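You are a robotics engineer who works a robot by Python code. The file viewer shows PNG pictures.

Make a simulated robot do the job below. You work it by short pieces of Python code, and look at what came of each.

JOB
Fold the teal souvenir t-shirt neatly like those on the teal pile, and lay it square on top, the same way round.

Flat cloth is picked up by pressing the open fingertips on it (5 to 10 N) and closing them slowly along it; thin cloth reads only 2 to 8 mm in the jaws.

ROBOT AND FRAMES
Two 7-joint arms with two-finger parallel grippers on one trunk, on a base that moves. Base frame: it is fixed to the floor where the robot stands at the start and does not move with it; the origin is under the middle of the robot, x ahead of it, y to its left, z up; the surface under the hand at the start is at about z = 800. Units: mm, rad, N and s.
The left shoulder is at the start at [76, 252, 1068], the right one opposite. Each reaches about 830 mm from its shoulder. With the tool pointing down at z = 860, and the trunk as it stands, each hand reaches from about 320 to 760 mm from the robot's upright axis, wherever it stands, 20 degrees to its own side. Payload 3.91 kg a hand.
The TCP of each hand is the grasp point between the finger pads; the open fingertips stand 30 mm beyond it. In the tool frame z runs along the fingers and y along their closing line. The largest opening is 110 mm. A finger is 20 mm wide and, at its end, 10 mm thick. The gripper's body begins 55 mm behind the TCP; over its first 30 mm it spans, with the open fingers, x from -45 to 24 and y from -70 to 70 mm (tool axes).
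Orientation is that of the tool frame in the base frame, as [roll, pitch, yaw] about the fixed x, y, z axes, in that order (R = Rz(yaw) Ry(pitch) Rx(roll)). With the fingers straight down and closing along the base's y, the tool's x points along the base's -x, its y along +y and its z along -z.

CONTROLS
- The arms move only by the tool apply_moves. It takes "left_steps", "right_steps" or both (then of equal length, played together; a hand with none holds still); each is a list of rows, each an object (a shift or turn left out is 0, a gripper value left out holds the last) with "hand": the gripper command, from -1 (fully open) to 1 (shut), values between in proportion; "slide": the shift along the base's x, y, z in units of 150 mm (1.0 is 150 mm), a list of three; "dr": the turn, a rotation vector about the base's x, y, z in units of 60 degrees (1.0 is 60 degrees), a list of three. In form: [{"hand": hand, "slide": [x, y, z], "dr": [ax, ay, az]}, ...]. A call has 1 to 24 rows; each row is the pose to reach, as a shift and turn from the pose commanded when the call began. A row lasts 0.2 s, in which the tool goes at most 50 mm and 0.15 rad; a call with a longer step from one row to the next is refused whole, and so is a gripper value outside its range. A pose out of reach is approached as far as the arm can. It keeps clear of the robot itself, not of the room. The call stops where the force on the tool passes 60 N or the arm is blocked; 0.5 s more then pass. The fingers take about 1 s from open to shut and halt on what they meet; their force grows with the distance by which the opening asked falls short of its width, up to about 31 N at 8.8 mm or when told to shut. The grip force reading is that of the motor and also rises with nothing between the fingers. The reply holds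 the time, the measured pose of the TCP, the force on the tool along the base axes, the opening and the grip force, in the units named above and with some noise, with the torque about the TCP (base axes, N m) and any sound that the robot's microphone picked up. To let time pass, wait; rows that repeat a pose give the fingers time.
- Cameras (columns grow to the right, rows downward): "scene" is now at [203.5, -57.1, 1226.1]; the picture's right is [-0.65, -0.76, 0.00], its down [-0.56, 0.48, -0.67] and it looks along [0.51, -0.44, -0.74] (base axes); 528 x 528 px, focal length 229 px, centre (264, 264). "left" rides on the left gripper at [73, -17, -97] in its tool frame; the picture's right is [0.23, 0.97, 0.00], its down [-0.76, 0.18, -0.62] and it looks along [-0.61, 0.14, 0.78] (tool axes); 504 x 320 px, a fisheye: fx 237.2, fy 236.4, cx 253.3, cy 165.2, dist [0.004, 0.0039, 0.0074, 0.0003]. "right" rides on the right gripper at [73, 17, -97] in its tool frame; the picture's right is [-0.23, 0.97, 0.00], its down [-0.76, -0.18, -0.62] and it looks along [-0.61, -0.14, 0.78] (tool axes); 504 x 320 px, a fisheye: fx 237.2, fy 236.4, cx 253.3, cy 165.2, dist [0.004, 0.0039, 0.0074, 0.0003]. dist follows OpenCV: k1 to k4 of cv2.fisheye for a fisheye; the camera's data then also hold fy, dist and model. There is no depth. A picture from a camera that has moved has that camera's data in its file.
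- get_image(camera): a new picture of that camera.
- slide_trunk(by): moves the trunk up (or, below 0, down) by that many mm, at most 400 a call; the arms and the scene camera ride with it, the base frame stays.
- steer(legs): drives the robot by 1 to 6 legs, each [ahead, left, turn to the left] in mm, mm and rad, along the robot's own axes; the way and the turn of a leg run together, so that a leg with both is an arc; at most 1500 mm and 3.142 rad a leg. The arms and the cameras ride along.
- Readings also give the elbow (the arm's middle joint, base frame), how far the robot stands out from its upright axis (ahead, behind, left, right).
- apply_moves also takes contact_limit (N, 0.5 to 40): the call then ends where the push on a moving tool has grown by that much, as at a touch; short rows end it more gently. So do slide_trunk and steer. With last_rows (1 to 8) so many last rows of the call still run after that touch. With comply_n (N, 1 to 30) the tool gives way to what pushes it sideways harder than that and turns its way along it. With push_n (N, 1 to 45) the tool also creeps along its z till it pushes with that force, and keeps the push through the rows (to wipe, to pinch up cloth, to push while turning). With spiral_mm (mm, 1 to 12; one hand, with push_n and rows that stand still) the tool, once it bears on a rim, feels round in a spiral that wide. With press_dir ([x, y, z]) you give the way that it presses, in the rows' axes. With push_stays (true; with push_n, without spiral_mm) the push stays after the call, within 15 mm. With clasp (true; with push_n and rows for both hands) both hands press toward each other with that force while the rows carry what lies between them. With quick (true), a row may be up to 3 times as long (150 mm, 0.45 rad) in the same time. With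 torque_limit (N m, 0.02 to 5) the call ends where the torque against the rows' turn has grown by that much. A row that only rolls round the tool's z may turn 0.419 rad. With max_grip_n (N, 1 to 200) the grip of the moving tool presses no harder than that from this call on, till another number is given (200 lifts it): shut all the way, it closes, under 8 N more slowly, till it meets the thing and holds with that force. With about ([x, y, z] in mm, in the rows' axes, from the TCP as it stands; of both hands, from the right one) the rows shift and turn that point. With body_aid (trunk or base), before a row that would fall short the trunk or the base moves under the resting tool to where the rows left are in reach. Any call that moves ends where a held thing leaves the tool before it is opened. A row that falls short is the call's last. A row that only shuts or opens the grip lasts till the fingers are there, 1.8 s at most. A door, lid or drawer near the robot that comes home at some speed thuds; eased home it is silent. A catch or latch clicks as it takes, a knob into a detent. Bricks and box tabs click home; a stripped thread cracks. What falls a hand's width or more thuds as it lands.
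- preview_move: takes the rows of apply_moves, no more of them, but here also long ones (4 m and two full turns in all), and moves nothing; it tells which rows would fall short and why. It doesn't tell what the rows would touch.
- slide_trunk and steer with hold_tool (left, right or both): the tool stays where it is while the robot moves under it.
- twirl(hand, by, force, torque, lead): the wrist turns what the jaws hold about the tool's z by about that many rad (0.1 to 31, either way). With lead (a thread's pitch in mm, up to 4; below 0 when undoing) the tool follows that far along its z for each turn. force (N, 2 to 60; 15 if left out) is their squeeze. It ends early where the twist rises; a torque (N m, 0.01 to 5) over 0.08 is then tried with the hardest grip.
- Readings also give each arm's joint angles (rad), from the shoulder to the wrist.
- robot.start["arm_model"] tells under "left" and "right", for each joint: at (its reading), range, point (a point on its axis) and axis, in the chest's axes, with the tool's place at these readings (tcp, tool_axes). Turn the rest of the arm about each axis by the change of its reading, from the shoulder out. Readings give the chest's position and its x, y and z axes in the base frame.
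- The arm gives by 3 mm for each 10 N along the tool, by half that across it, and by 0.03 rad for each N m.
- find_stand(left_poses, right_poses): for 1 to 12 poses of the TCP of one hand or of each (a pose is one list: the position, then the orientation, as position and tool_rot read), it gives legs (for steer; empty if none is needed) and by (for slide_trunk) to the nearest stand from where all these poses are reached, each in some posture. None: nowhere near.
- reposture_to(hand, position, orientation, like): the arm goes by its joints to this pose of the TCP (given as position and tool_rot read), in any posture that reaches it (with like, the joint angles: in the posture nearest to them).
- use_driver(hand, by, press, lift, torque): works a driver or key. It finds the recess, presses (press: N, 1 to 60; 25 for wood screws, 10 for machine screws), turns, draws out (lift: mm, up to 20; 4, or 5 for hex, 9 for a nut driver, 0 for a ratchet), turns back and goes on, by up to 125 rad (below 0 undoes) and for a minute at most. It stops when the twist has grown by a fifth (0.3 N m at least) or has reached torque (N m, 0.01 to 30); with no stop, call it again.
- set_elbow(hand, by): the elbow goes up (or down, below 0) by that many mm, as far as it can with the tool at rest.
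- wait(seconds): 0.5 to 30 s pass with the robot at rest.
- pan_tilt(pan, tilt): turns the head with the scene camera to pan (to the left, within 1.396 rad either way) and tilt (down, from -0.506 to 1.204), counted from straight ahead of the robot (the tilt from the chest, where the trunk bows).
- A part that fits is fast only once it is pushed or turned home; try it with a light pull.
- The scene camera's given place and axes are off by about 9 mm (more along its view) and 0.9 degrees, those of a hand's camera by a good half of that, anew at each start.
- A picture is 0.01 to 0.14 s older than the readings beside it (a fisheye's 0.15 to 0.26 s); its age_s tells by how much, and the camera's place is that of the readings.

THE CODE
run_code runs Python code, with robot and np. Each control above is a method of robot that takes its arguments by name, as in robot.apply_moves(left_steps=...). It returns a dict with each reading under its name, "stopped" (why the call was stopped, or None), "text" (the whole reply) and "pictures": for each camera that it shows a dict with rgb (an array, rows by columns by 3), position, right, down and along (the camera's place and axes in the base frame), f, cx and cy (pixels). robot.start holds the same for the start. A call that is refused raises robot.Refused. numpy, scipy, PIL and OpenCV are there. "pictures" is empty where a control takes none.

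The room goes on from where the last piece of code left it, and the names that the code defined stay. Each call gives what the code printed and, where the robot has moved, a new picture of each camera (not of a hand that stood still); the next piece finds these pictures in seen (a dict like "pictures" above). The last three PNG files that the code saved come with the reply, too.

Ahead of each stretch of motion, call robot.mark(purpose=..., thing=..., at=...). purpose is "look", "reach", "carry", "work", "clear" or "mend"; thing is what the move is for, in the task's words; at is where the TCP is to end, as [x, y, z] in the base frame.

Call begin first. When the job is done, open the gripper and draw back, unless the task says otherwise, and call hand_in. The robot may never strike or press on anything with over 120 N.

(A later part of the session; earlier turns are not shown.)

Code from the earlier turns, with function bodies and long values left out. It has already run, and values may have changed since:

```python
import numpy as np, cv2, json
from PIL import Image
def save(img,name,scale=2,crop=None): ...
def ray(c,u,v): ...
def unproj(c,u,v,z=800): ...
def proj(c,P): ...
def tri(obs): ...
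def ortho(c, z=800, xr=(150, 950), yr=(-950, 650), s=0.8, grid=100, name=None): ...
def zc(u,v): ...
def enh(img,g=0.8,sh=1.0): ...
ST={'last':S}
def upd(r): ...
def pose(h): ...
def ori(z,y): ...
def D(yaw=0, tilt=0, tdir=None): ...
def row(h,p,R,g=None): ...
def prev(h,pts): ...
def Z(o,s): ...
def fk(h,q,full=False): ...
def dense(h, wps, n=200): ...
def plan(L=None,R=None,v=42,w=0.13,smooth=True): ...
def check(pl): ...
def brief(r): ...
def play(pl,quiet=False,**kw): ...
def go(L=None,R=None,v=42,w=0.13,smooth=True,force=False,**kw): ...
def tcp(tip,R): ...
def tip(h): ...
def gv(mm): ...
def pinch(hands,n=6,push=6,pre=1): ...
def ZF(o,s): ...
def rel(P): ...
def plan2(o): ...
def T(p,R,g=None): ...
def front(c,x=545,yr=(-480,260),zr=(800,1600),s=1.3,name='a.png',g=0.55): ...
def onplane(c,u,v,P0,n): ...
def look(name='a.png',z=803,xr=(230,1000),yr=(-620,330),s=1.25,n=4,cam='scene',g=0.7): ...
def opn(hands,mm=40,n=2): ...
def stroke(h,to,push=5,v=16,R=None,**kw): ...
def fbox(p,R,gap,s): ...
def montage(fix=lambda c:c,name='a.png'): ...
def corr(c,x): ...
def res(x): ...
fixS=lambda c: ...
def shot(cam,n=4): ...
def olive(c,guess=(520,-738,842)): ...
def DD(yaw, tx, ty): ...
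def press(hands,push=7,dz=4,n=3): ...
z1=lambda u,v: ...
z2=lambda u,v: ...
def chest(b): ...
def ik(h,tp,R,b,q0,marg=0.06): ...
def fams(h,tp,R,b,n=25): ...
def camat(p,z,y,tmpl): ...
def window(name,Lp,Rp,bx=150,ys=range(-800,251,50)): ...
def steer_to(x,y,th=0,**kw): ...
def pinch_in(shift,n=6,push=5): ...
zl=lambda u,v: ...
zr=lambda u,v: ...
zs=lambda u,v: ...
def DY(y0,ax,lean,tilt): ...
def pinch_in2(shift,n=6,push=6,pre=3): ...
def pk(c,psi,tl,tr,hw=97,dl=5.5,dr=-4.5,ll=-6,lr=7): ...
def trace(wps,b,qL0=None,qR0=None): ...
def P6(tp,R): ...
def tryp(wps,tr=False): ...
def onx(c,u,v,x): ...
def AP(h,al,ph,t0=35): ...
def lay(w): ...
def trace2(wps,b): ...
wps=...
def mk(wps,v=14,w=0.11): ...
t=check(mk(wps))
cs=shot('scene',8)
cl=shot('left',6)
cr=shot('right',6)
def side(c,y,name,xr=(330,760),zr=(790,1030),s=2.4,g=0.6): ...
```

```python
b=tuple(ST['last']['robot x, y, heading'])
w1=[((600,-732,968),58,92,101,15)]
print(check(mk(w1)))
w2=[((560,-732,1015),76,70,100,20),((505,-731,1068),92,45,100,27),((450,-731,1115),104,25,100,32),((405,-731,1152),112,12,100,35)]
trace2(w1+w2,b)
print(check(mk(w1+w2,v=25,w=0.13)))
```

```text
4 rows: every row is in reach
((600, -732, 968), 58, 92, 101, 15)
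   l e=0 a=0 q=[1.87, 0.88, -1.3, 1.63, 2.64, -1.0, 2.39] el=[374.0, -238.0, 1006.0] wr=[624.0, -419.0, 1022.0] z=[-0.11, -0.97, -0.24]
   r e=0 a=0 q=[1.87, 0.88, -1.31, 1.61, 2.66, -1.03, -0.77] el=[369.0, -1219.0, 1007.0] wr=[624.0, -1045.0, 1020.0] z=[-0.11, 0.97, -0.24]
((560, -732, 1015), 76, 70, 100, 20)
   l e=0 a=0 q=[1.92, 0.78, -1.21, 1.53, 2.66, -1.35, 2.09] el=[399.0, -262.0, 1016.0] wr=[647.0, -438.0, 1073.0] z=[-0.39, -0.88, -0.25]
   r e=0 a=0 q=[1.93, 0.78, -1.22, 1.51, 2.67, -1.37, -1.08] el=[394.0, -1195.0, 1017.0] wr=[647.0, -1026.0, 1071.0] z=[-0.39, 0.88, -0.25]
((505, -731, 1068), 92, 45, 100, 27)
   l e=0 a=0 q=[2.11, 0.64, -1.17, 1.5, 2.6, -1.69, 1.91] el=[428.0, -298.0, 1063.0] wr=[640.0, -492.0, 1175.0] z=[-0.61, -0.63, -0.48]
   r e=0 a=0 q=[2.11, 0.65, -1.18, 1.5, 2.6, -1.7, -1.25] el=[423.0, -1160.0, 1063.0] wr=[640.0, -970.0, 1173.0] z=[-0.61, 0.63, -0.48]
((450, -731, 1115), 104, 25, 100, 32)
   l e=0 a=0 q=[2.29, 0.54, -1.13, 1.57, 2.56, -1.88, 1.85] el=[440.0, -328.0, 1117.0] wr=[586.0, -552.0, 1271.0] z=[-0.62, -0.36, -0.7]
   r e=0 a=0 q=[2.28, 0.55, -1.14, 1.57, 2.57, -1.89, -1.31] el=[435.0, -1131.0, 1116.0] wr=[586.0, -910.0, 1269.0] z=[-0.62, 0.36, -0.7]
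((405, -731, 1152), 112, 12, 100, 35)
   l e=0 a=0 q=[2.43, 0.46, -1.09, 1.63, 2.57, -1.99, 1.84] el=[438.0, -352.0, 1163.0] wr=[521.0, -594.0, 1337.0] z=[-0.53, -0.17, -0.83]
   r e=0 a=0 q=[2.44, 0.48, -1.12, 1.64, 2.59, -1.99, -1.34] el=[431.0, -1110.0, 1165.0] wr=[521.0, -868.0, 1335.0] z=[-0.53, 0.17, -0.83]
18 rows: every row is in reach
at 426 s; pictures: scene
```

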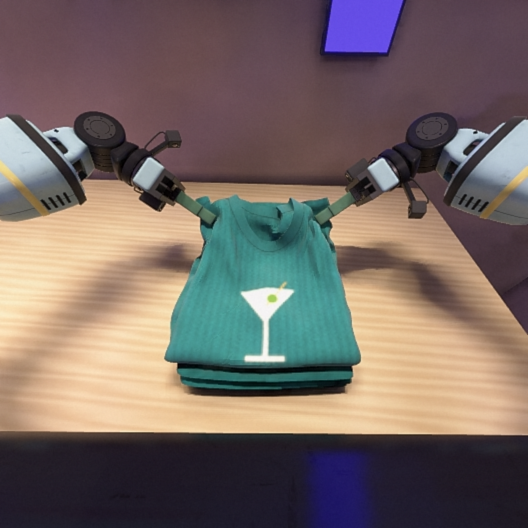

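```python
pl=mk(w1,v=14,w=0.09)
robot.mark(purpose='mend',thing='folded teal t-shirt, lift to set it nearer on the pile',at=[float(v) for v in pl['right'][-1][0]])
r=play(pl)
cs=shot('scene',5); cl=shot('left',3); cr=shot('right',3)
save(enh(cs['rgb'],g=0.6,sh=0.7),'s.png',5,(165,150,375,310)); save(enh(cl['rgb'],g=0.7,sh=0.5),'l.png',2); save(enh(cr['rgb'],g=0.6,sh=0.5),'r.png',2)
```

```text
t 427.9 stopped: None chest [123.6, -726.5, 1071.0] ["left joints allow a turn about the tool's z of: [5.76, -0.698]", "right joints allow a turn about the tool's z of: [3.84, -2.618]", 'stops so far: 1']
left: p=[603.0, -601.8, 977.3] z=[-0.11 -0.97 -0.24] y=[-0.85 -0.04  0.53] F=[0.8, -2.0, 0.1] gap=6.2 gf=20.6 q=[1.83, 0.86, -1.25, 1.61, 2.6, -1.02, 2.41] el=[372.0, -241.0, 999.0]
right: p=[602.8, -862.9, 976.0] z=[-0.1   0.96 -0.24] y=[-0.85  0.04  0.53] F=[0.8, 4.9, -0.4] gap=5.2 gf=31.7 q=[1.78, 0.86, -1.17, 1.6, 2.55, -1.06, -0.7] el=[365.0, -1214.0, 988.0]
at 428 s; pictures: scene, right, left, s.png, l.png, r.png
```

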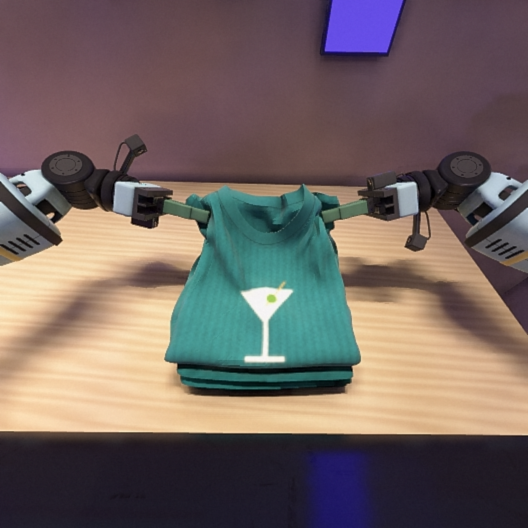

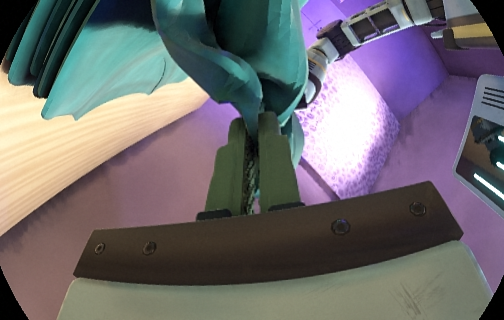

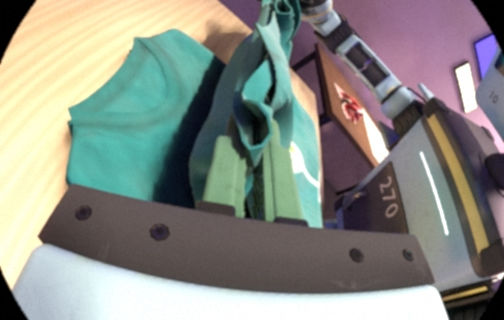

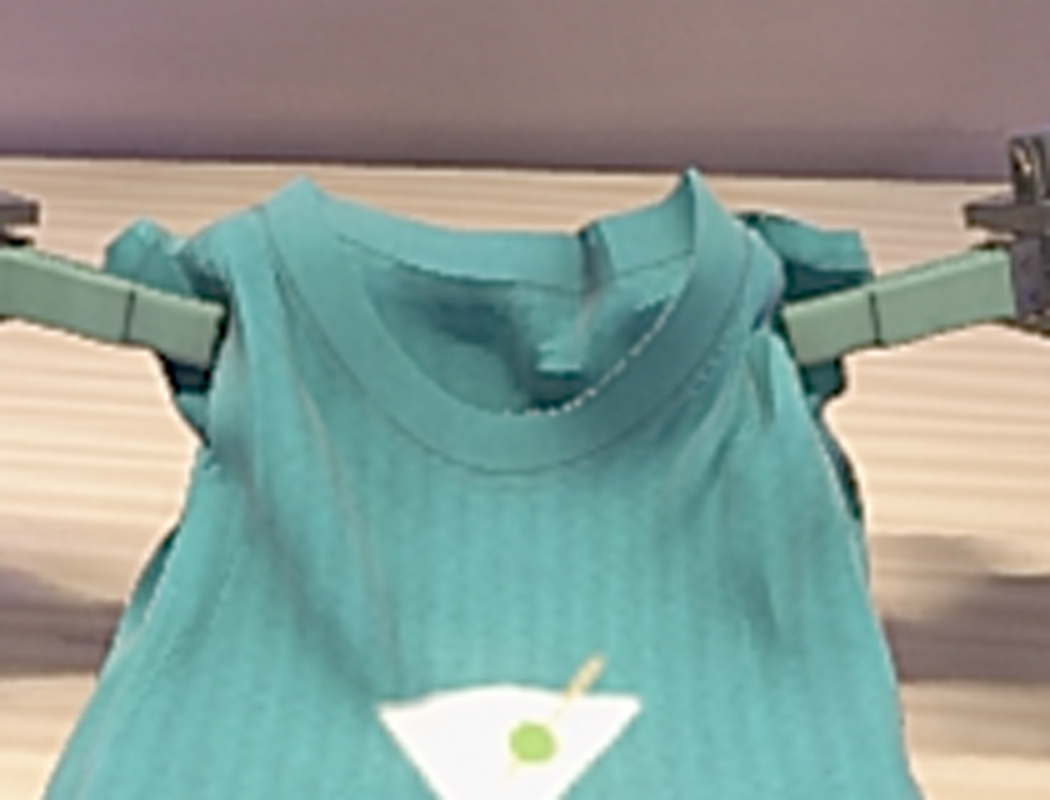

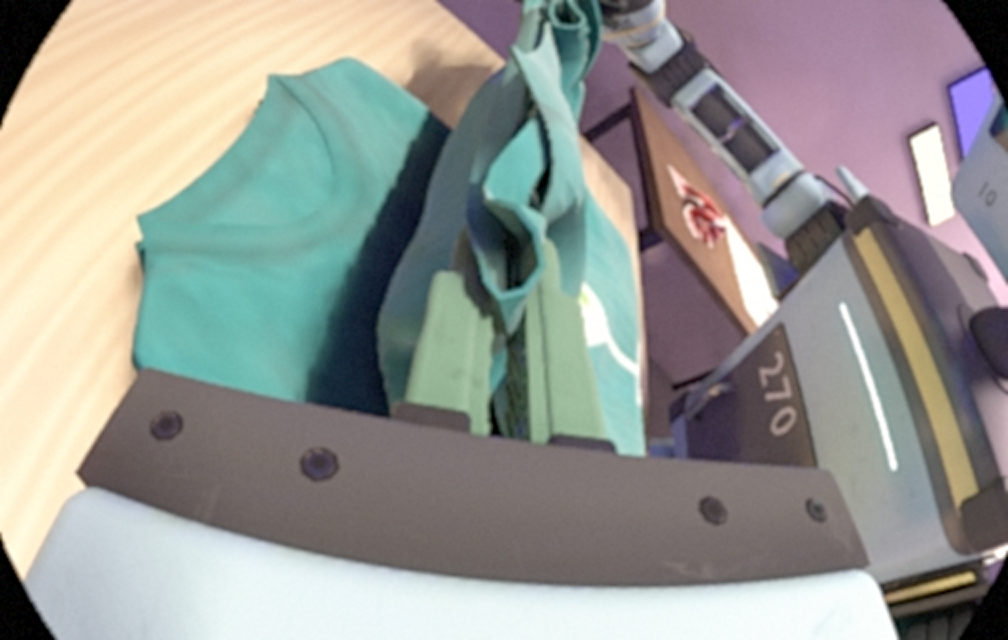

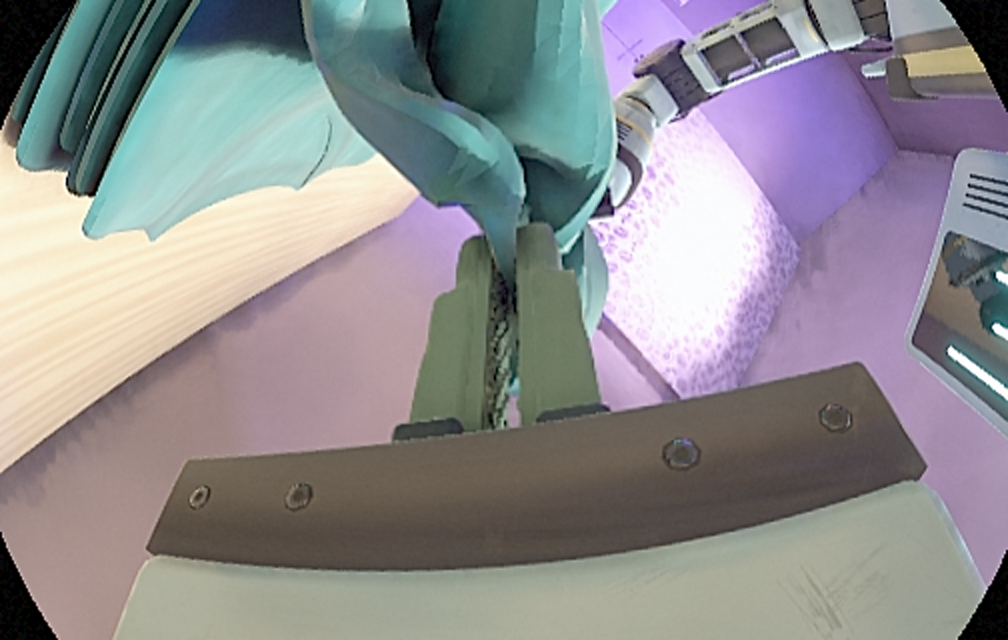

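```python
w2=[((560,-732,1015),76,70,100,20),((505,-731,1068),92,45,100,27),((450,-731,1118),105,25,100,32),((408,-732,1166),115,10,100,35)]
pl=mk(w2,v=24,w=0.13); t=check(pl); print(t)
if 'every row' in t:
    robot.mark(purpose='mend',thing='folded teal t-shirt, lift to set it nearer on the pile',at=[float(v) for v in pl['right'][-1][0]+np.array([-78,0,0])])
    r=play(pl)
    c0=shot('scene',3); cl0=shot('left',3)
    r=steer_to(-13,-727,0)
    cs=shot('scene',5); cl=shot('left',3); cr=shot('right',3)
    print(tip('left'),tip('right'))
    save(enh(c0['rgb'],g=0.6,sh=0.7),'a.png',2);save(enh(cs['rgb'],g=0.5,sh=0.7),'s.png',2); save(enh(cl['rgb'],g=0.7,sh=0.5),'l.png',2)
```

```text
15 rows: left hand would fall short: row 15 (row 15: the arm would meet the robot's body; short by 12.0 mm and 0.052 rad; the last pose is in reach with the trunk moved by 50.0 mm; with body_aid the robot looks for a place from which the rows are in reach)
at 428 s; pictures: scene
```

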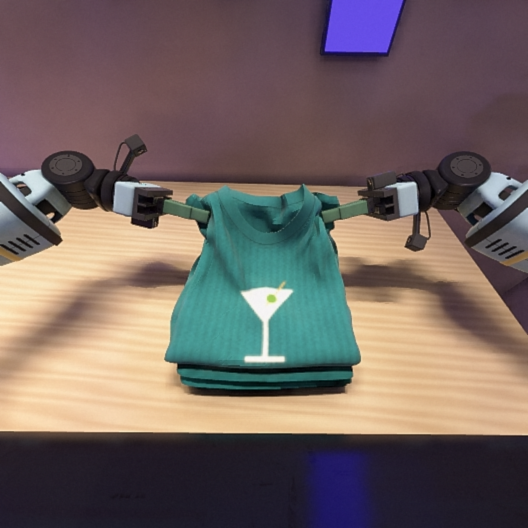

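```python
w2=[((562,-732,1015),76,70,100,20),((514,-731,1068),92,45,100,27),((468,-731,1118),106,25,100,32),((432,-732,1166),116,10,100,35)]
pl=mk(w2,v=24,w=0.13); t=check(pl); print(t)
if 'every row' in t:
    robot.mark(purpose='mend',thing='folded teal t-shirt, lift to set it nearer on the pile',at=[float(v) for v in pl['right'][-1][0]+np.array([-103,0,0])])
    r=play(pl)
    c0=shot('scene',3); cl0=shot('left',3)
    r=steer_to(-38,-727,0)
    cs=shot('scene',5); cl=shot('left',3); cr=shot('right',3)
    print(tip('left'),tip('right'))
    save(enh(c0['rgb'],g=0.6,sh=0.7),'a.png',2);save(enh(cs['rgb'],g=0.5,sh=0.7),'s.png',2); save(enh(cl['rgb'],g=0.7,sh=0.5),'l.png',2)
```

```text
15 rows: every row is in reach
t 432.4 stopped: None chest [123.6, -726.4, 1071.5] ["left joints allow a turn about the tool's z of: [0.0, -1.571]", "right joints allow a turn about the tool's z of: [2.443, -1.396]", 'stops so far: 1']
left: p=[444.8, -627.5, 1194.3] z=[-0.47 -0.14 -0.87] y=[-0.16  0.98 -0.07] F=[-0.1, -0.4, -0.6] gap=5.6 gf=19.1 q=[2.6, 0.44, -1.3, 1.5, 2.58, -2.01, 1.62] el=[418.0, -359.0, 1208.0]
right: p=[445.0, -835.0, 1192.3] z=[-0.47  0.14 -0.87] y=[-0.15 -0.99 -0.07] F=[0.1, 1.5, -1.6] gap=5.2 gf=31.3 q=[2.62, 0.47, -1.33, 1.51, 2.59, -2.0, -1.56] el=[411.0, -1103.0, 1211.0]
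t 435.8 stopped: None chest [22.6, -727.7, 1071.6] ['stops so far: 1']
left: p=[343.6, -627.7, 1194.1] z=[-0.47 -0.14 -0.87] y=[-0.16  0.98 -0.07] F=[0.1, -0.3, -0.7] gap=5.6 gf=19.3 q=[2.6, 0.44, -1.3, 1.5, 2.58, -2.01, 1.62] el=[315.0, -359.0, 1208.0]
right: p=[344.2, -834.9, 1192.2] z=[-0.47  0.14 -0.87] y=[-0.15 -0.99 -0.07] F=[0.3, 1.7, -1.5] gap=5.2 gf=30.6 q=[2.62, 0.47, -1.33, 1.51, 2.59, -2.0, -1.56] el=[311.0, -1103.0, 1211.0]
[-37.8, -724.1, -0.001]
[ 329.40005395 -631.98811354 1168.0236963 ] [ 329.95210808 -830.74613966 1166.12811821]
at 438 s; pictures: scene, right, left, a.png, s.png, l.png
```

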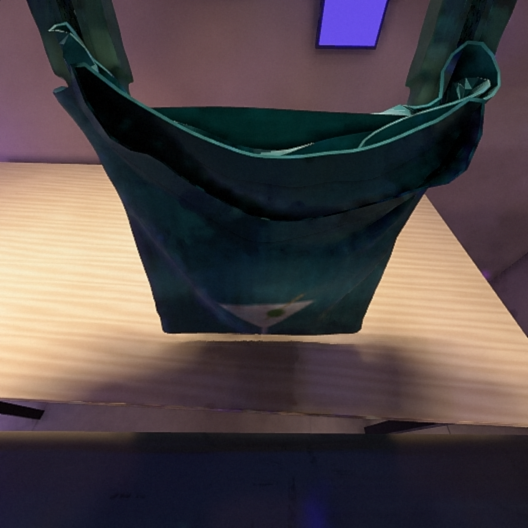

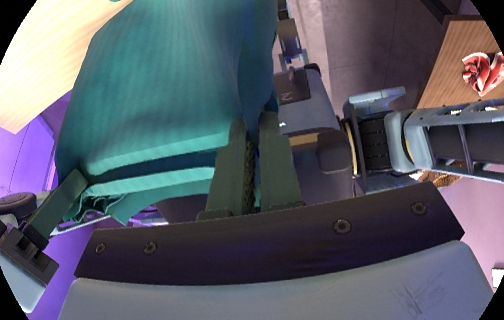

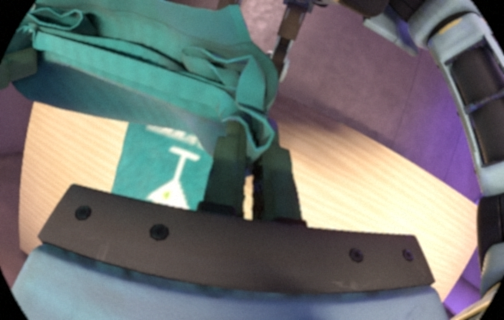

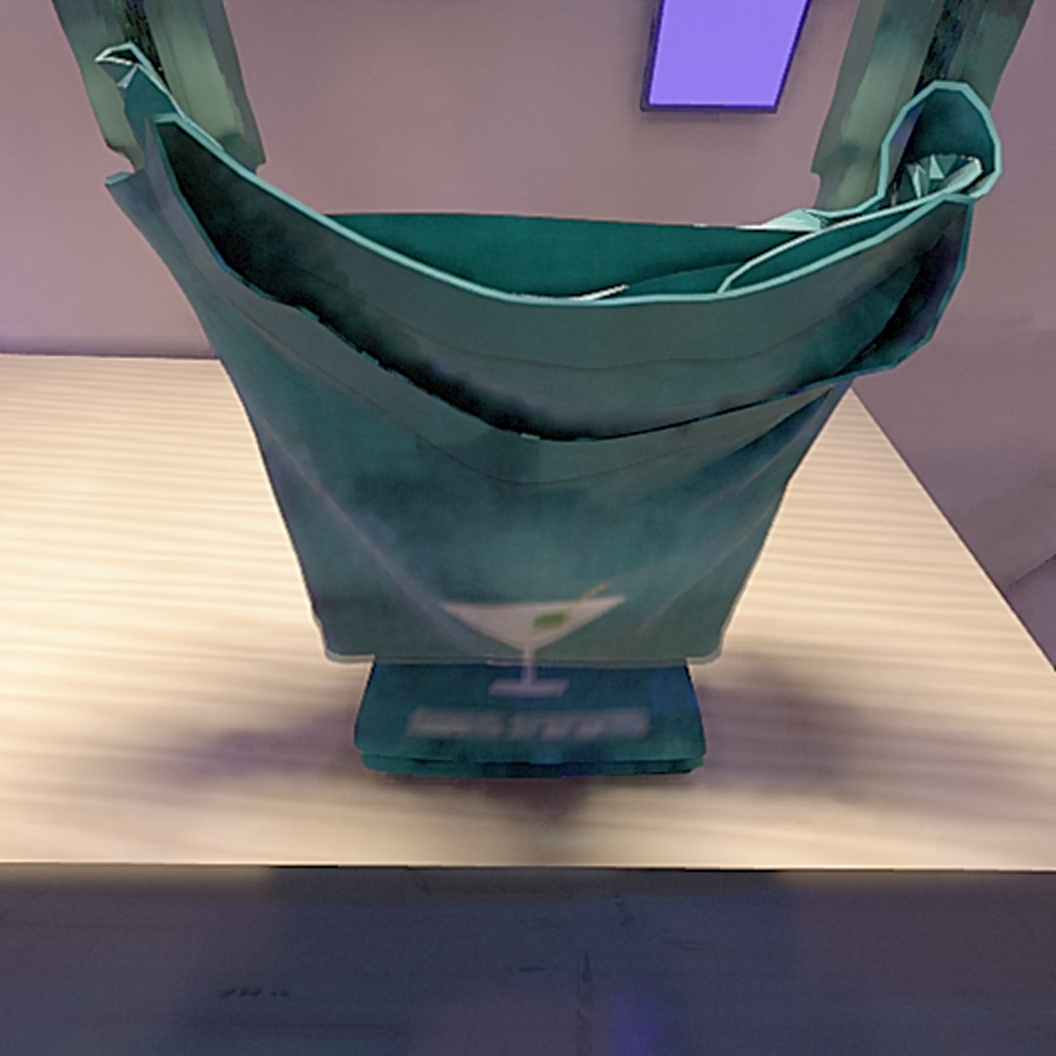

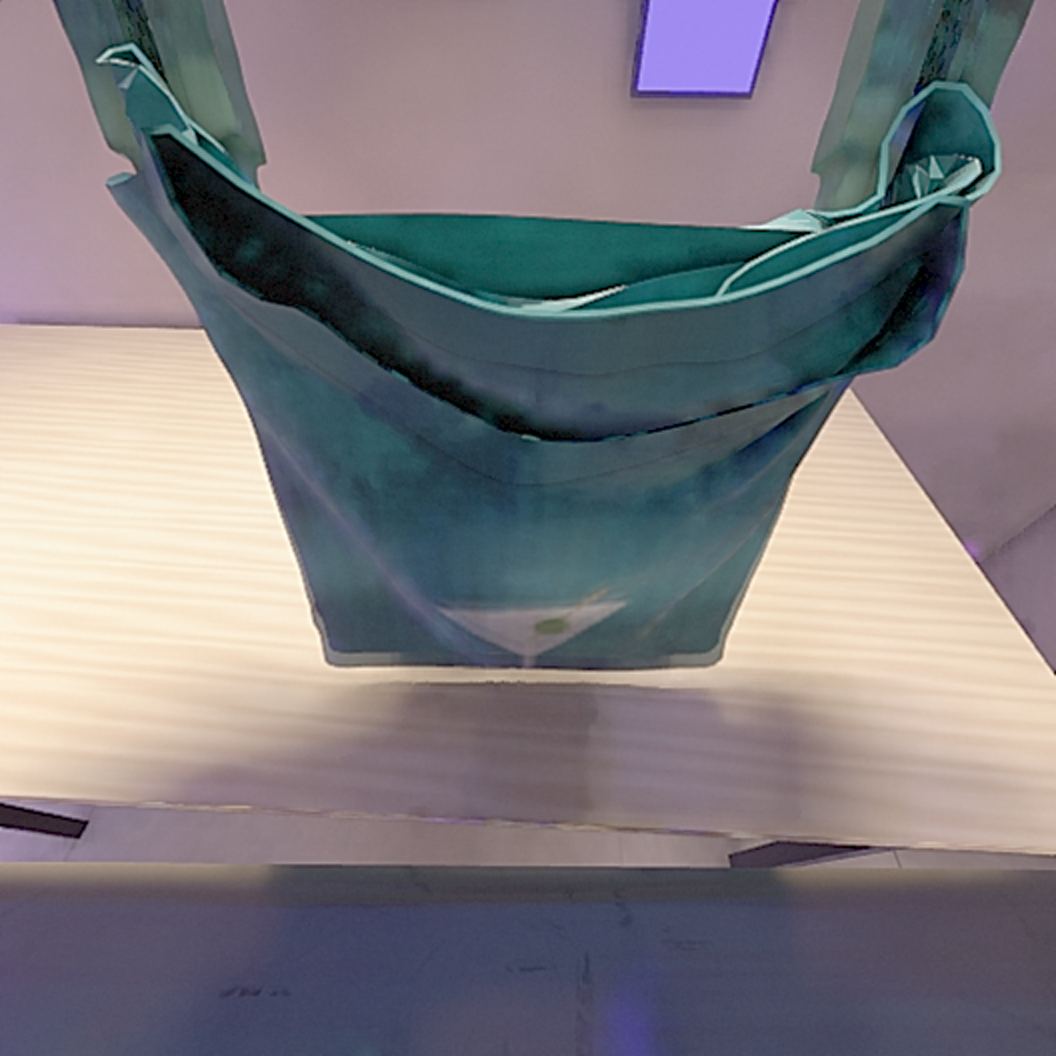

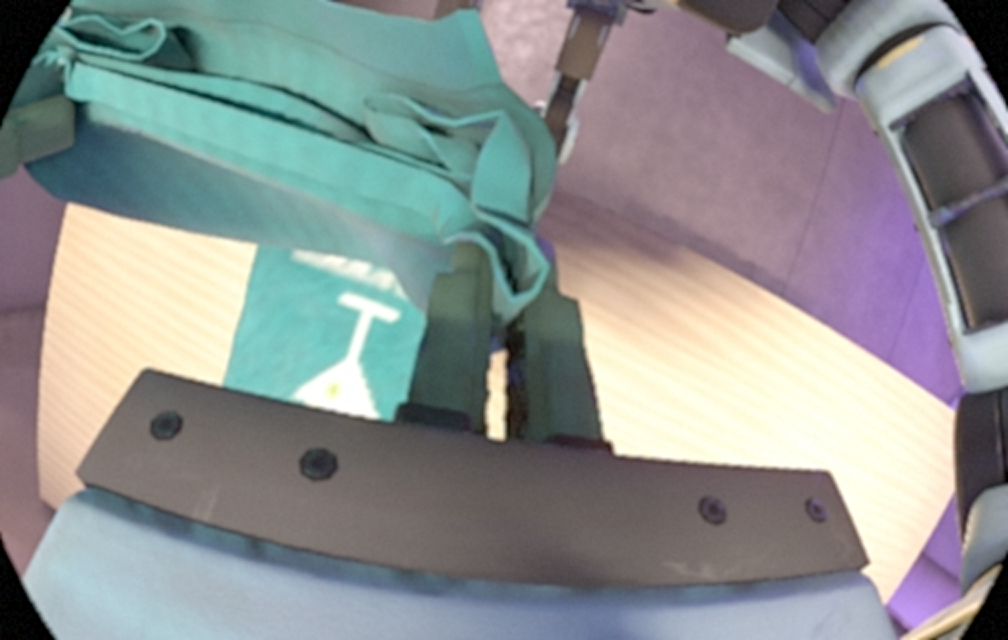

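```python
w3=[((335,-732,1148),114,10,100,35),((343,-733,1127),111,10,100,35),((369,-734,1104),109,10,100,35),((402,-735,1074),107,12,100,35),((427,-736,1048),106,14,100,35)]
pl=mk(w3,v=14,w=0.1); t=check(pl); print(t)
if 'every row' in t:
    robot.mark(purpose='carry',thing='folded teal t-shirt, onto the teal pile',at=[float(v) for v in pl['right'][-1][0]+np.array([103,0,0])])
    r=play(pl)
    c0=shot('scene',3)
    r=steer_to(65,-724,0)
    cs=shot('scene',6); cl=shot('left',3); cr=shot('right',3)
    print(tip('left'),tip('right'))
    save(enh(c0['rgb'],g=0.6,sh=0.7),'a.png',3,(90,100,440,440));save(enh(cs['rgb'],g=0.6,sh=0.7),'s.png',3,(90,100,440,440)); save(enh(cl['rgb'],g=0.7,sh=0.5),'l.png',2)
```

```text
12 rows: every row is in reach
t 441.8 stopped: None chest [21.7, -727.5, 1071.3] ["left joints allow a turn about the tool's z of: [4.363, -1.92]", "right joints allow a turn about the tool's z of: [5.061, -1.047]", 'stops so far: 1']
left: p=[445.5, -630.6, 1072.7] z=[-0.61 -0.2  -0.77] y=[-0.23  0.97 -0.07] F=[0.1, -0.2, -0.2] gap=5.6 gf=18.9 q=[2.34, 0.37, -1.42, 1.23, 2.4, -2.01, 1.37] el=[352.0, -383.0, 1132.0]
right: p=[446.0, -842.7, 1070.0] z=[-0.61  0.2  -0.77] y=[-0.23 -0.97 -0.06] F=[-0.1, 1.9, -1.2] gap=5.2 gf=30.6 q=[2.36, 0.41, -1.45, 1.25, 2.42, -2.02, -1.8] el=[347.0, -1086.0, 1134.0]
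t 444.2 stopped: None chest [125.3, -727.4, 1071.7] ['stops so far: 1']
left: p=[549.3, -629.9, 1072.7] z=[-0.6  -0.2  -0.77] y=[-0.23  0.97 -0.07] F=[0.0, -0.5, -0.2] gap=5.6 gf=19.1 q=[2.34, 0.37, -1.42, 1.23, 2.4, -2.02, 1.36] el=[456.0, -382.0, 1132.0]
right: p=[549.3, -842.9, 1070.0] z=[-0.61  0.2  -0.77] y=[-0.23 -0.97 -0.06] F=[0.2, 2.1, -1.6] gap=5.2 gf=31.3 q=[2.36, 0.41, -1.45, 1.25, 2.42, -2.02, -1.8] el=[451.0, -1086.0, 1134.0]
[65.0, -726.9, -0.003]
[ 531.20222635 -635.91368974 1049.54171585] [ 531.04194257 -836.99567922 1046.93959378]
at 444 s; pictures: scene, right, left, a.png, s.png, l.png
```

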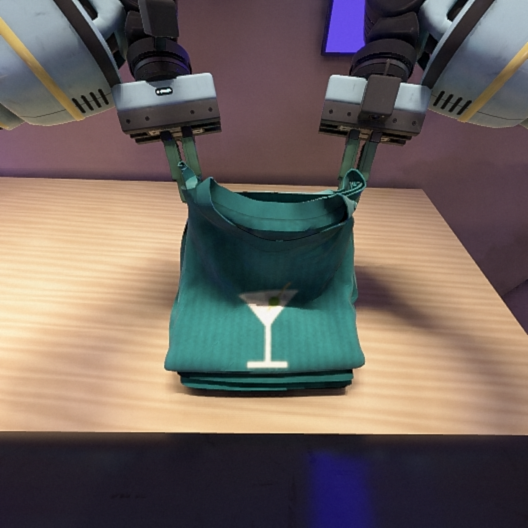

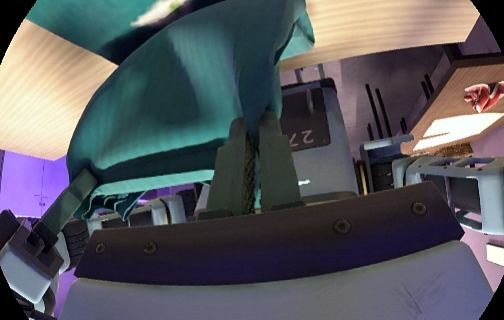

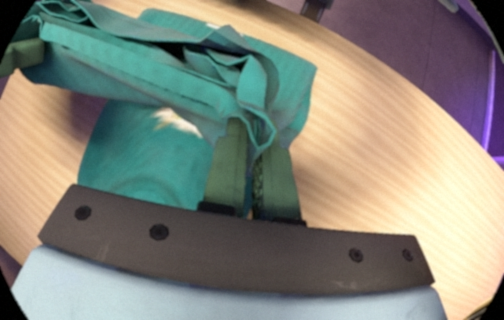

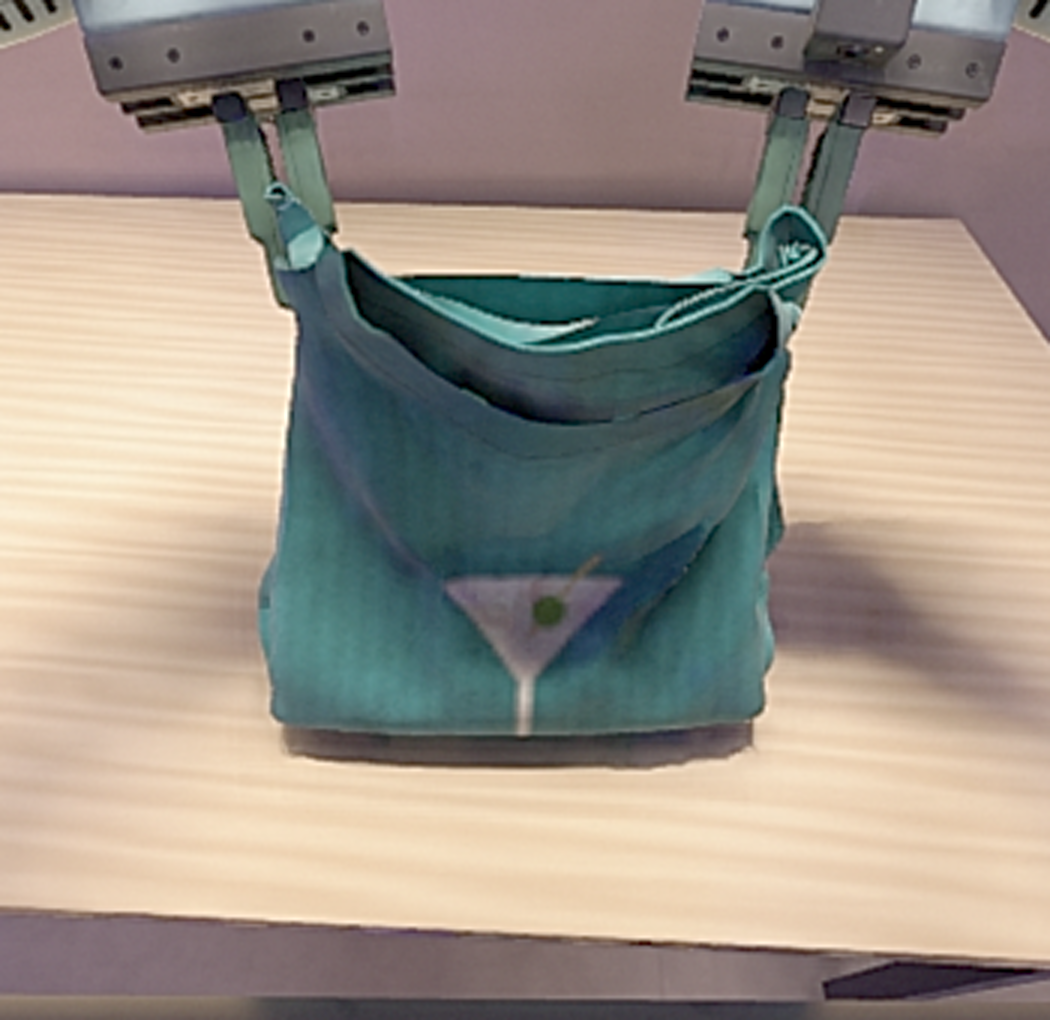

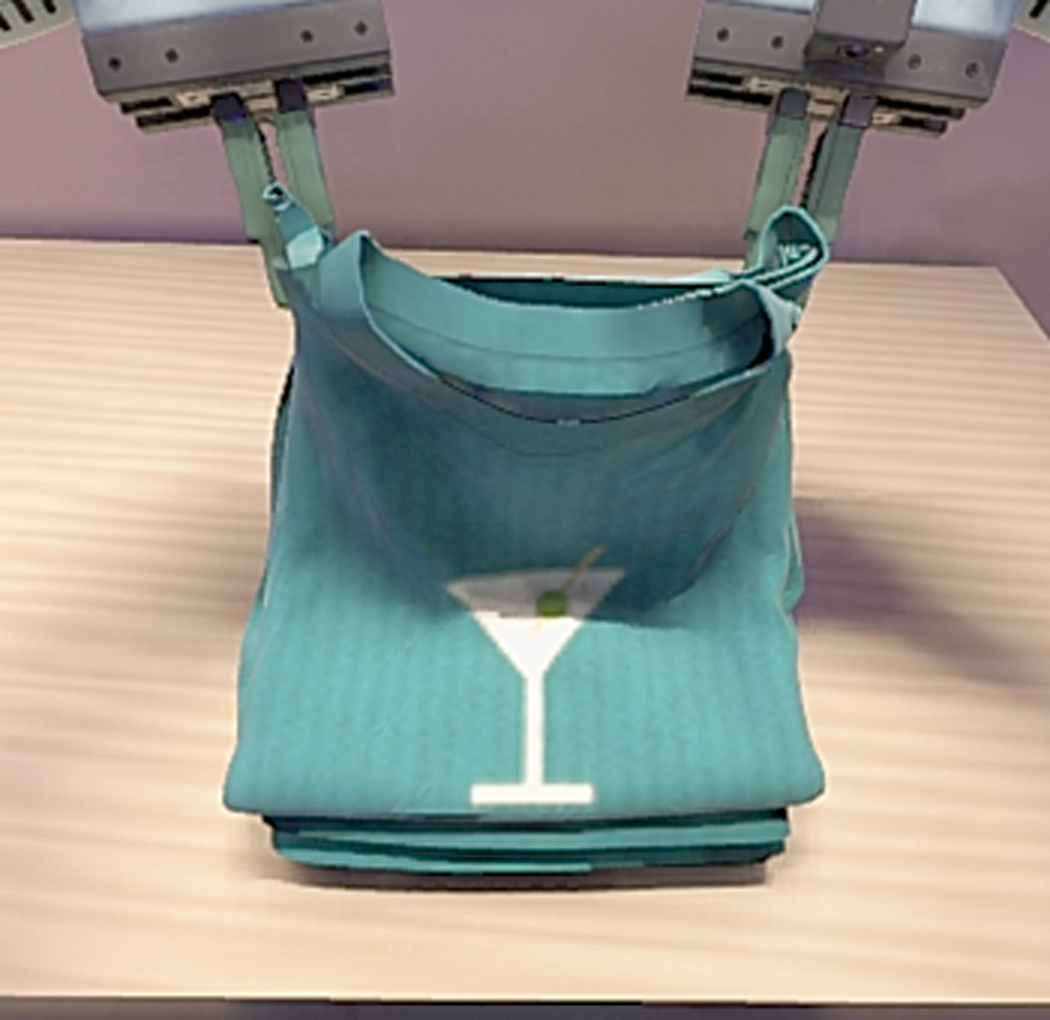

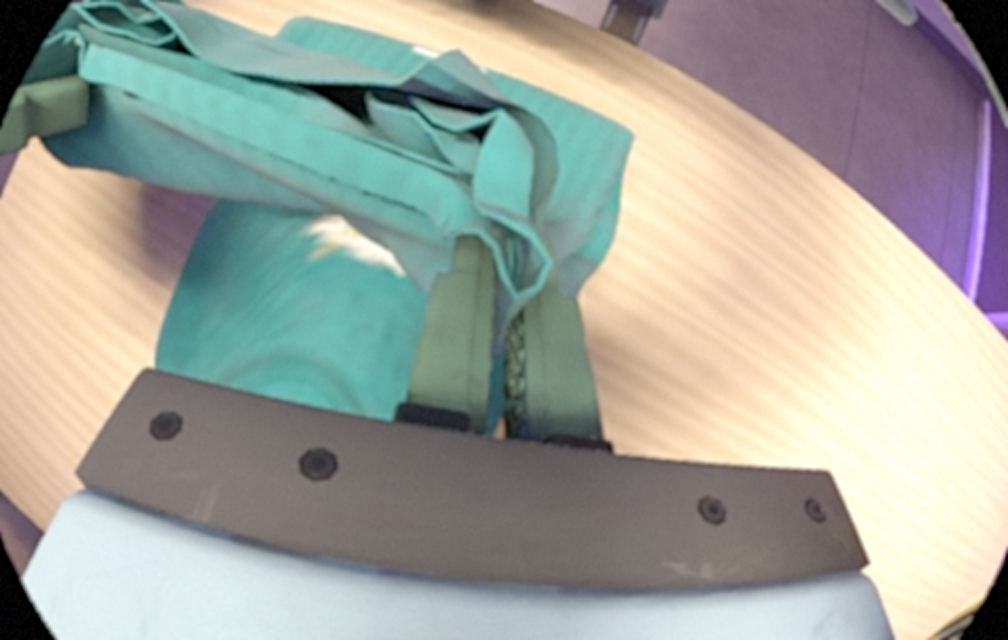

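```python
b=tuple(ST['last']['robot x, y, heading'])
print('fold',np.round(unproj(cs,np.array([165,265,364]),np.array([367,372,366]),880)).tolist())
w4=[((549,-735,1022),94,38,100,30),((574,-734,996),78,64,100,23),((599,-733,967),60,86,100,17),((621,-732,941),44,99,100,14),((642,-732,916),30,107,100,13),((665,-731,890),18,110,100,13)]
trace2(w4[-3:],b)
t=check(mk(w4)); print(t)
if 'every row' in t:
    pl=mk(w4[:5]); 
    robot.mark(purpose='carry',thing='folded teal t-shirt, onto the teal pile',at=[float(v) for v in pl['right'][-1][0]])
    r=play(pl)
    cs=shot('scene',6); cl=shot('left',3); cr=shot('right',4)
    save(enh(cs['rgb'],g=0.6,sh=0.6),'s.png',4,(130,170,400,410)); save(enh(cl['rgb'],g=0.7,sh=0.5),'l.png',2); side(cr,-852,'r.png',xr=(500,760),s=3.5)
```

```text
fold [[376.0, -588.0, 880.0], [369.0, -729.0, 880.0], [376.0, -870.0, 880.0]]
((621, -732, 941), 44, 99, 100, 14)
   l e=0 a=0 q=[2.07, 0.85, -1.65, 1.56, 2.84, -0.92, 2.46] el=[386.0, -245.0, 1043.0] wr=[636.0, -421.0, 1004.0] z=[-0.07, -0.96, -0.28]
   r e=0 a=0 q=[2.07, 0.86, -1.64, 1.54, 2.84, -0.95, -0.69] el=[381.0, -1212.0, 1042.0] wr=[636.0, -1043.0, 1002.0] z=[-0.07, 0.96, -0.28]
((642, -732, 916), 30, 107, 100, 13)
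   l e=0 a=0 q=[2.13, 0.79, -1.75, 1.47, 2.84, -0.92, 2.7] el=[400.0, -260.0, 1054.0] wr=[653.0, -427.0, 997.0] z=[-0.05, -0.93, -0.36]
   r e=0 a=0 q=[2.12, 0.79, -1.75, 1.45, 2.83, -0.95, -0.45] el=[396.0, -1197.0, 1052.0] wr=[653.0, -1037.0, 995.0] z=[-0.05, 0.93, -0.36]
((665, -731, 890), 18, 110, 100, 13)
   l e=0 a=0 q=[2.09, 0.68, -1.76, 1.26, 2.84, -1.07, 2.85] el=[422.0, -290.0, 1043.0] wr=[689.0, -430.0, 977.0] z=[-0.11, -0.92, -0.39]
   r e=0 a=0 q=[2.09, 0.68, -1.76, 1.24, 2.84, -1.09, -0.3] el=[419.0, -1165.0, 1041.0] wr=[689.0, -1032.0, 975.0] z=[-0.11, 0.92, -0.39]
24 rows: every row is in reach
t 448.9 stopped: None chest [125.7, -727.5, 1072.2] ["left joints allow a turn about the tool's z of: [6.109, -0.175]", "right joints allow a turn about the tool's z of: [3.316, -2.967]", 'stops so far: 1']
left: p=[643.5, -604.2, 928.3] z=[-0.05 -0.93 -0.36] y=[-0.47 -0.29  0.83] F=[0.5, -1.7, 0.2] gap=5.0 gf=31.0 q=[1.83, 0.78, -1.29, 1.46, 2.46, -1.03, 2.95] el=[391.0, -263.0, 992.0]
right: p=[643.6, -859.4, 926.8] z=[-0.05  0.93 -0.36] y=[-0.48  0.29  0.83] F=[0.3, 4.1, -0.6] gap=5.0 gf=30.9 q=[1.81, 0.78, -1.27, 1.46, 2.46, -1.05, -0.21] el=[388.0, -1195.0, 989.0]
at 451 s; pictures: scene, right, left, s.png, l.png, r.png
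```

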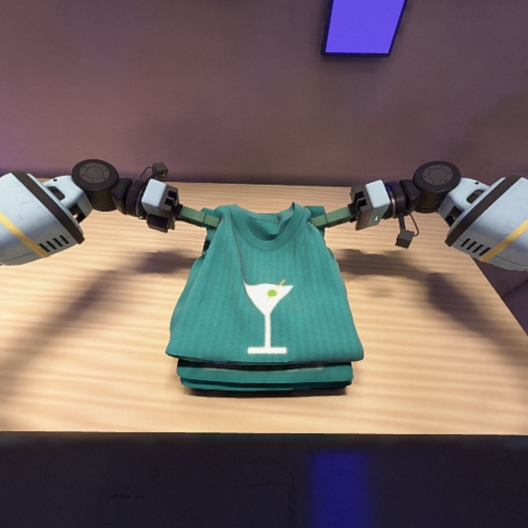

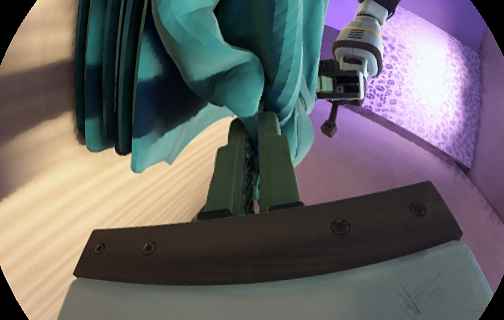

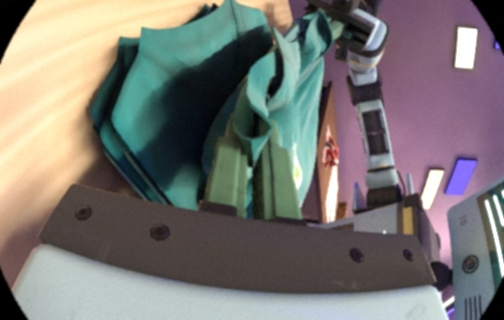

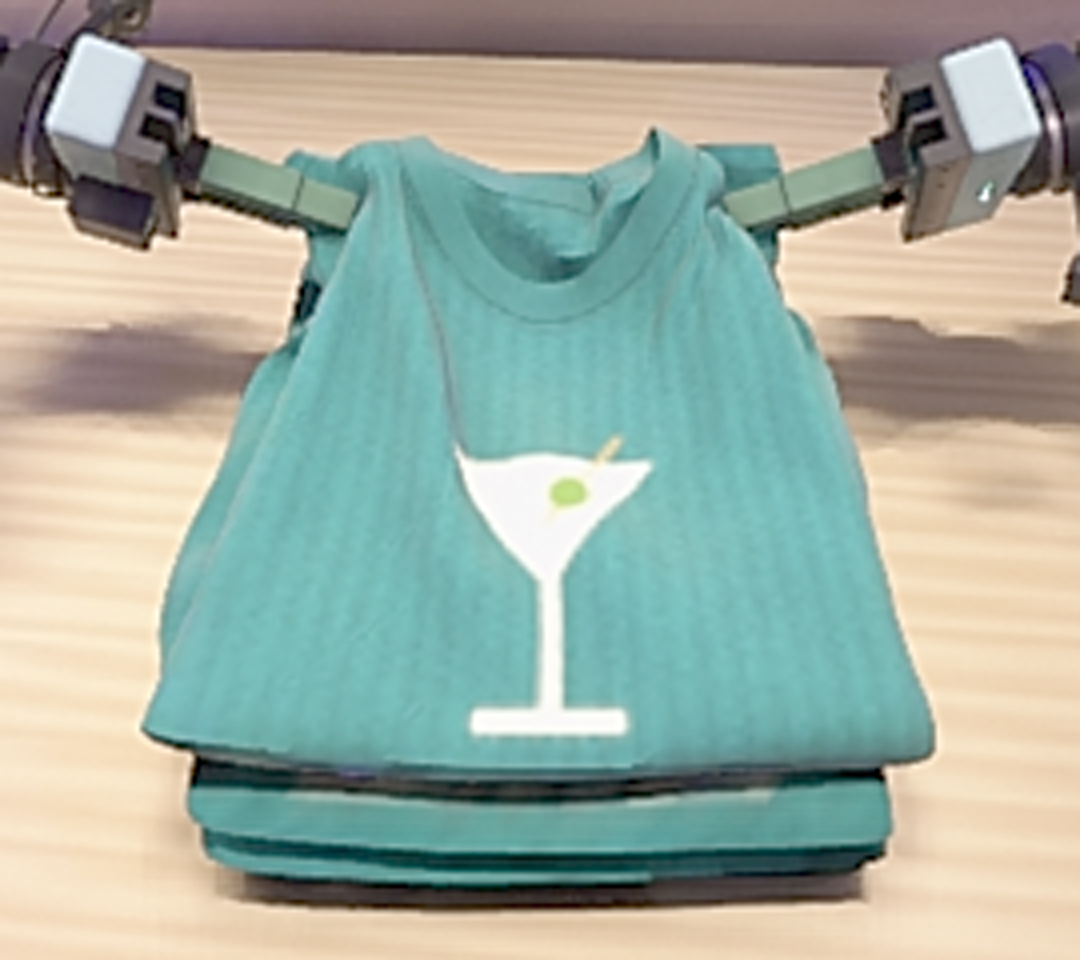

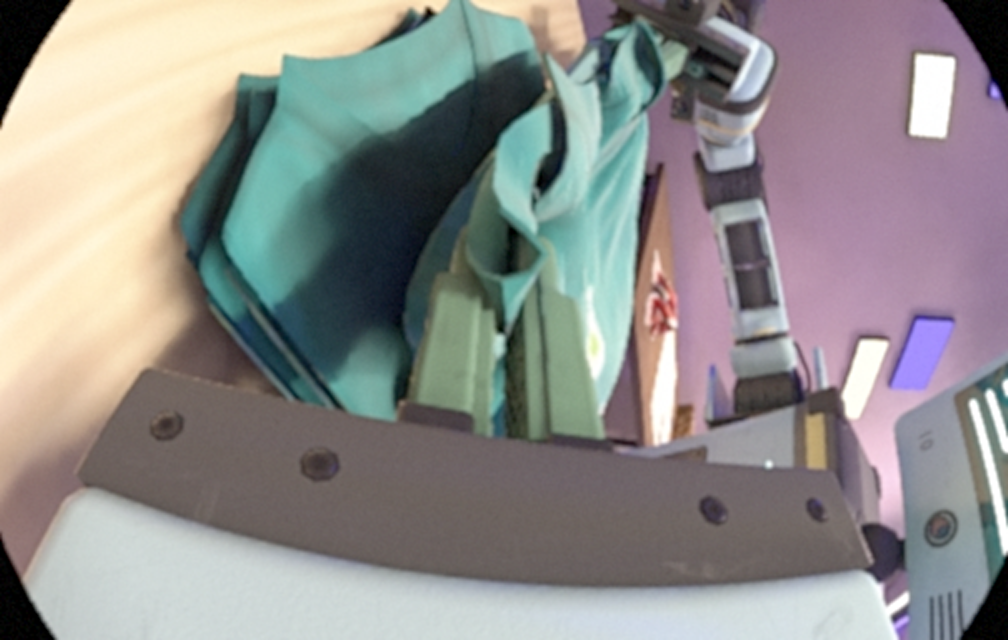

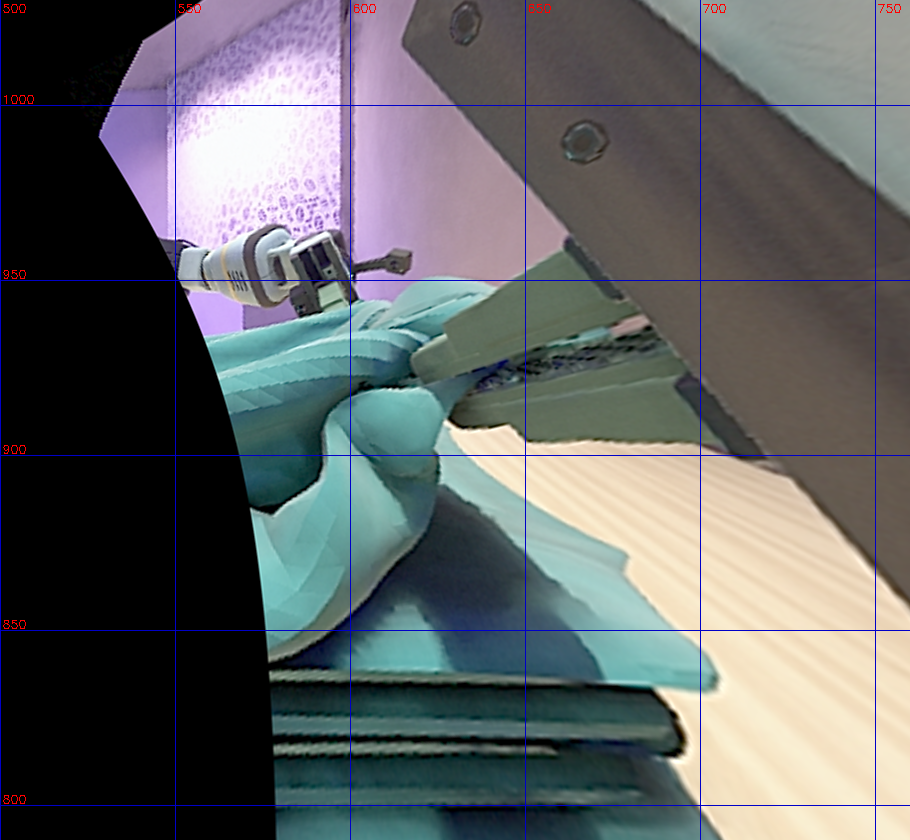

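```python
wf=[((660,-731,890),30,107,100,13)]
pl=mk(wf,v=10); t=check(pl); print(t)
if 'every row' in t:
    robot.mark(purpose='carry',thing='folded teal t-shirt, onto the teal pile',at=[float(v) for v in pl['right'][-1][0]])
    r=play(pl)
    c0=shot('scene',3); cr0=shot('right',3)
    wo=[((664,-731,888),28,107,130,13),((668,-731,892),26,107,175,13)]
    robot.mark(purpose='clear',thing='folded teal t-shirt',at=[float(v) for v in tcp(*lay(wo[-1])[1])])
    r=opn(['left','right'],28,n=3)
    c1=shot('scene',3)
    r=go(L=[T(*lay(x)[0],gv(28)) for x in wo],R=[T(*lay(x)[1],gv(28)) for x in wo],v=10)
    cs=shot('scene',6); cl=shot('left',3); cr=shot('right',4)
    a=np.vstack([enh(c['rgb'],g=0.6,sh=0.6)[190:300,160:370] for c in (c0,c1)]); save(a,'a.png',4.5)
    save(enh(cs['rgb'],g=0.6,sh=0.6),'s.png',4,(130,170,400,410)); save(np.vstack([enh(cl['rgb'],g=0.7,sh=0.5),enh(cr['rgb'],g=0.6,sh=0.5)]),'l.png',2)
```

```text
4 rows: every row is in reach
t 452.4 stopped: None chest [125.8, -727.6, 1071.9] ["left joints allow a turn about the tool's z of: [6.109, -0.349]", "right joints allow a turn about the tool's z of: [3.491, -2.967]", 'stops so far: 1']
left: p=[662.2, -603.7, 903.1] z=[-0.06 -0.93 -0.35] y=[-0.48 -0.28  0.83] F=[0.3, -1.4, 0.6] gap=5.0 gf=31.3 q=[1.79, 0.71, -1.28, 1.34, 2.47, -1.08, 2.86] el=[401.0, -280.0, 979.0]
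right: p=[661.9, -858.9, 900.7] z=[-0.06  0.93 -0.36] y=[-0.48  0.29  0.83] F=[0.6, 4.2, -0.3] gap=5.0 gf=31.0 q=[1.78, 0.72, -1.26, 1.33, 2.45, -1.1, -0.28] el=[398.0, -1178.0, 977.0]
t 463.1 stopped: None chest [125.9, -727.6, 1071.4] ["left joints allow a turn about the tool's z of: [6.109, -0.349]", "right joints allow a turn about the tool's z of: [3.491, -2.793]", 'stops so far: 1']
left: p=[670.2, -528.0, 905.2] z=[-0.07 -0.93 -0.35] y=[-0.42 -0.29  0.86] F=[0.7, -0.3, 0.2] gap=28.0 gf=0.0 q=[1.81, 0.78, -1.27, 1.2, 2.53, -1.28, 2.82] el=[389.0, -262.0, 987.0]
right: p=[670.3, -934.1, 902.6] z=[-0.08  0.93 -0.35] y=[-0.42  0.29  0.86] F=[0.2, 3.0, -0.5] gap=28.0 gf=0.0 q=[1.79, 0.78, -1.25, 1.18, 2.52, -1.3, -0.32] el=[388.0, -1193.0, 983.0]
at 463 s; pictures: scene, right, left, a.png, s.png, l.png
```

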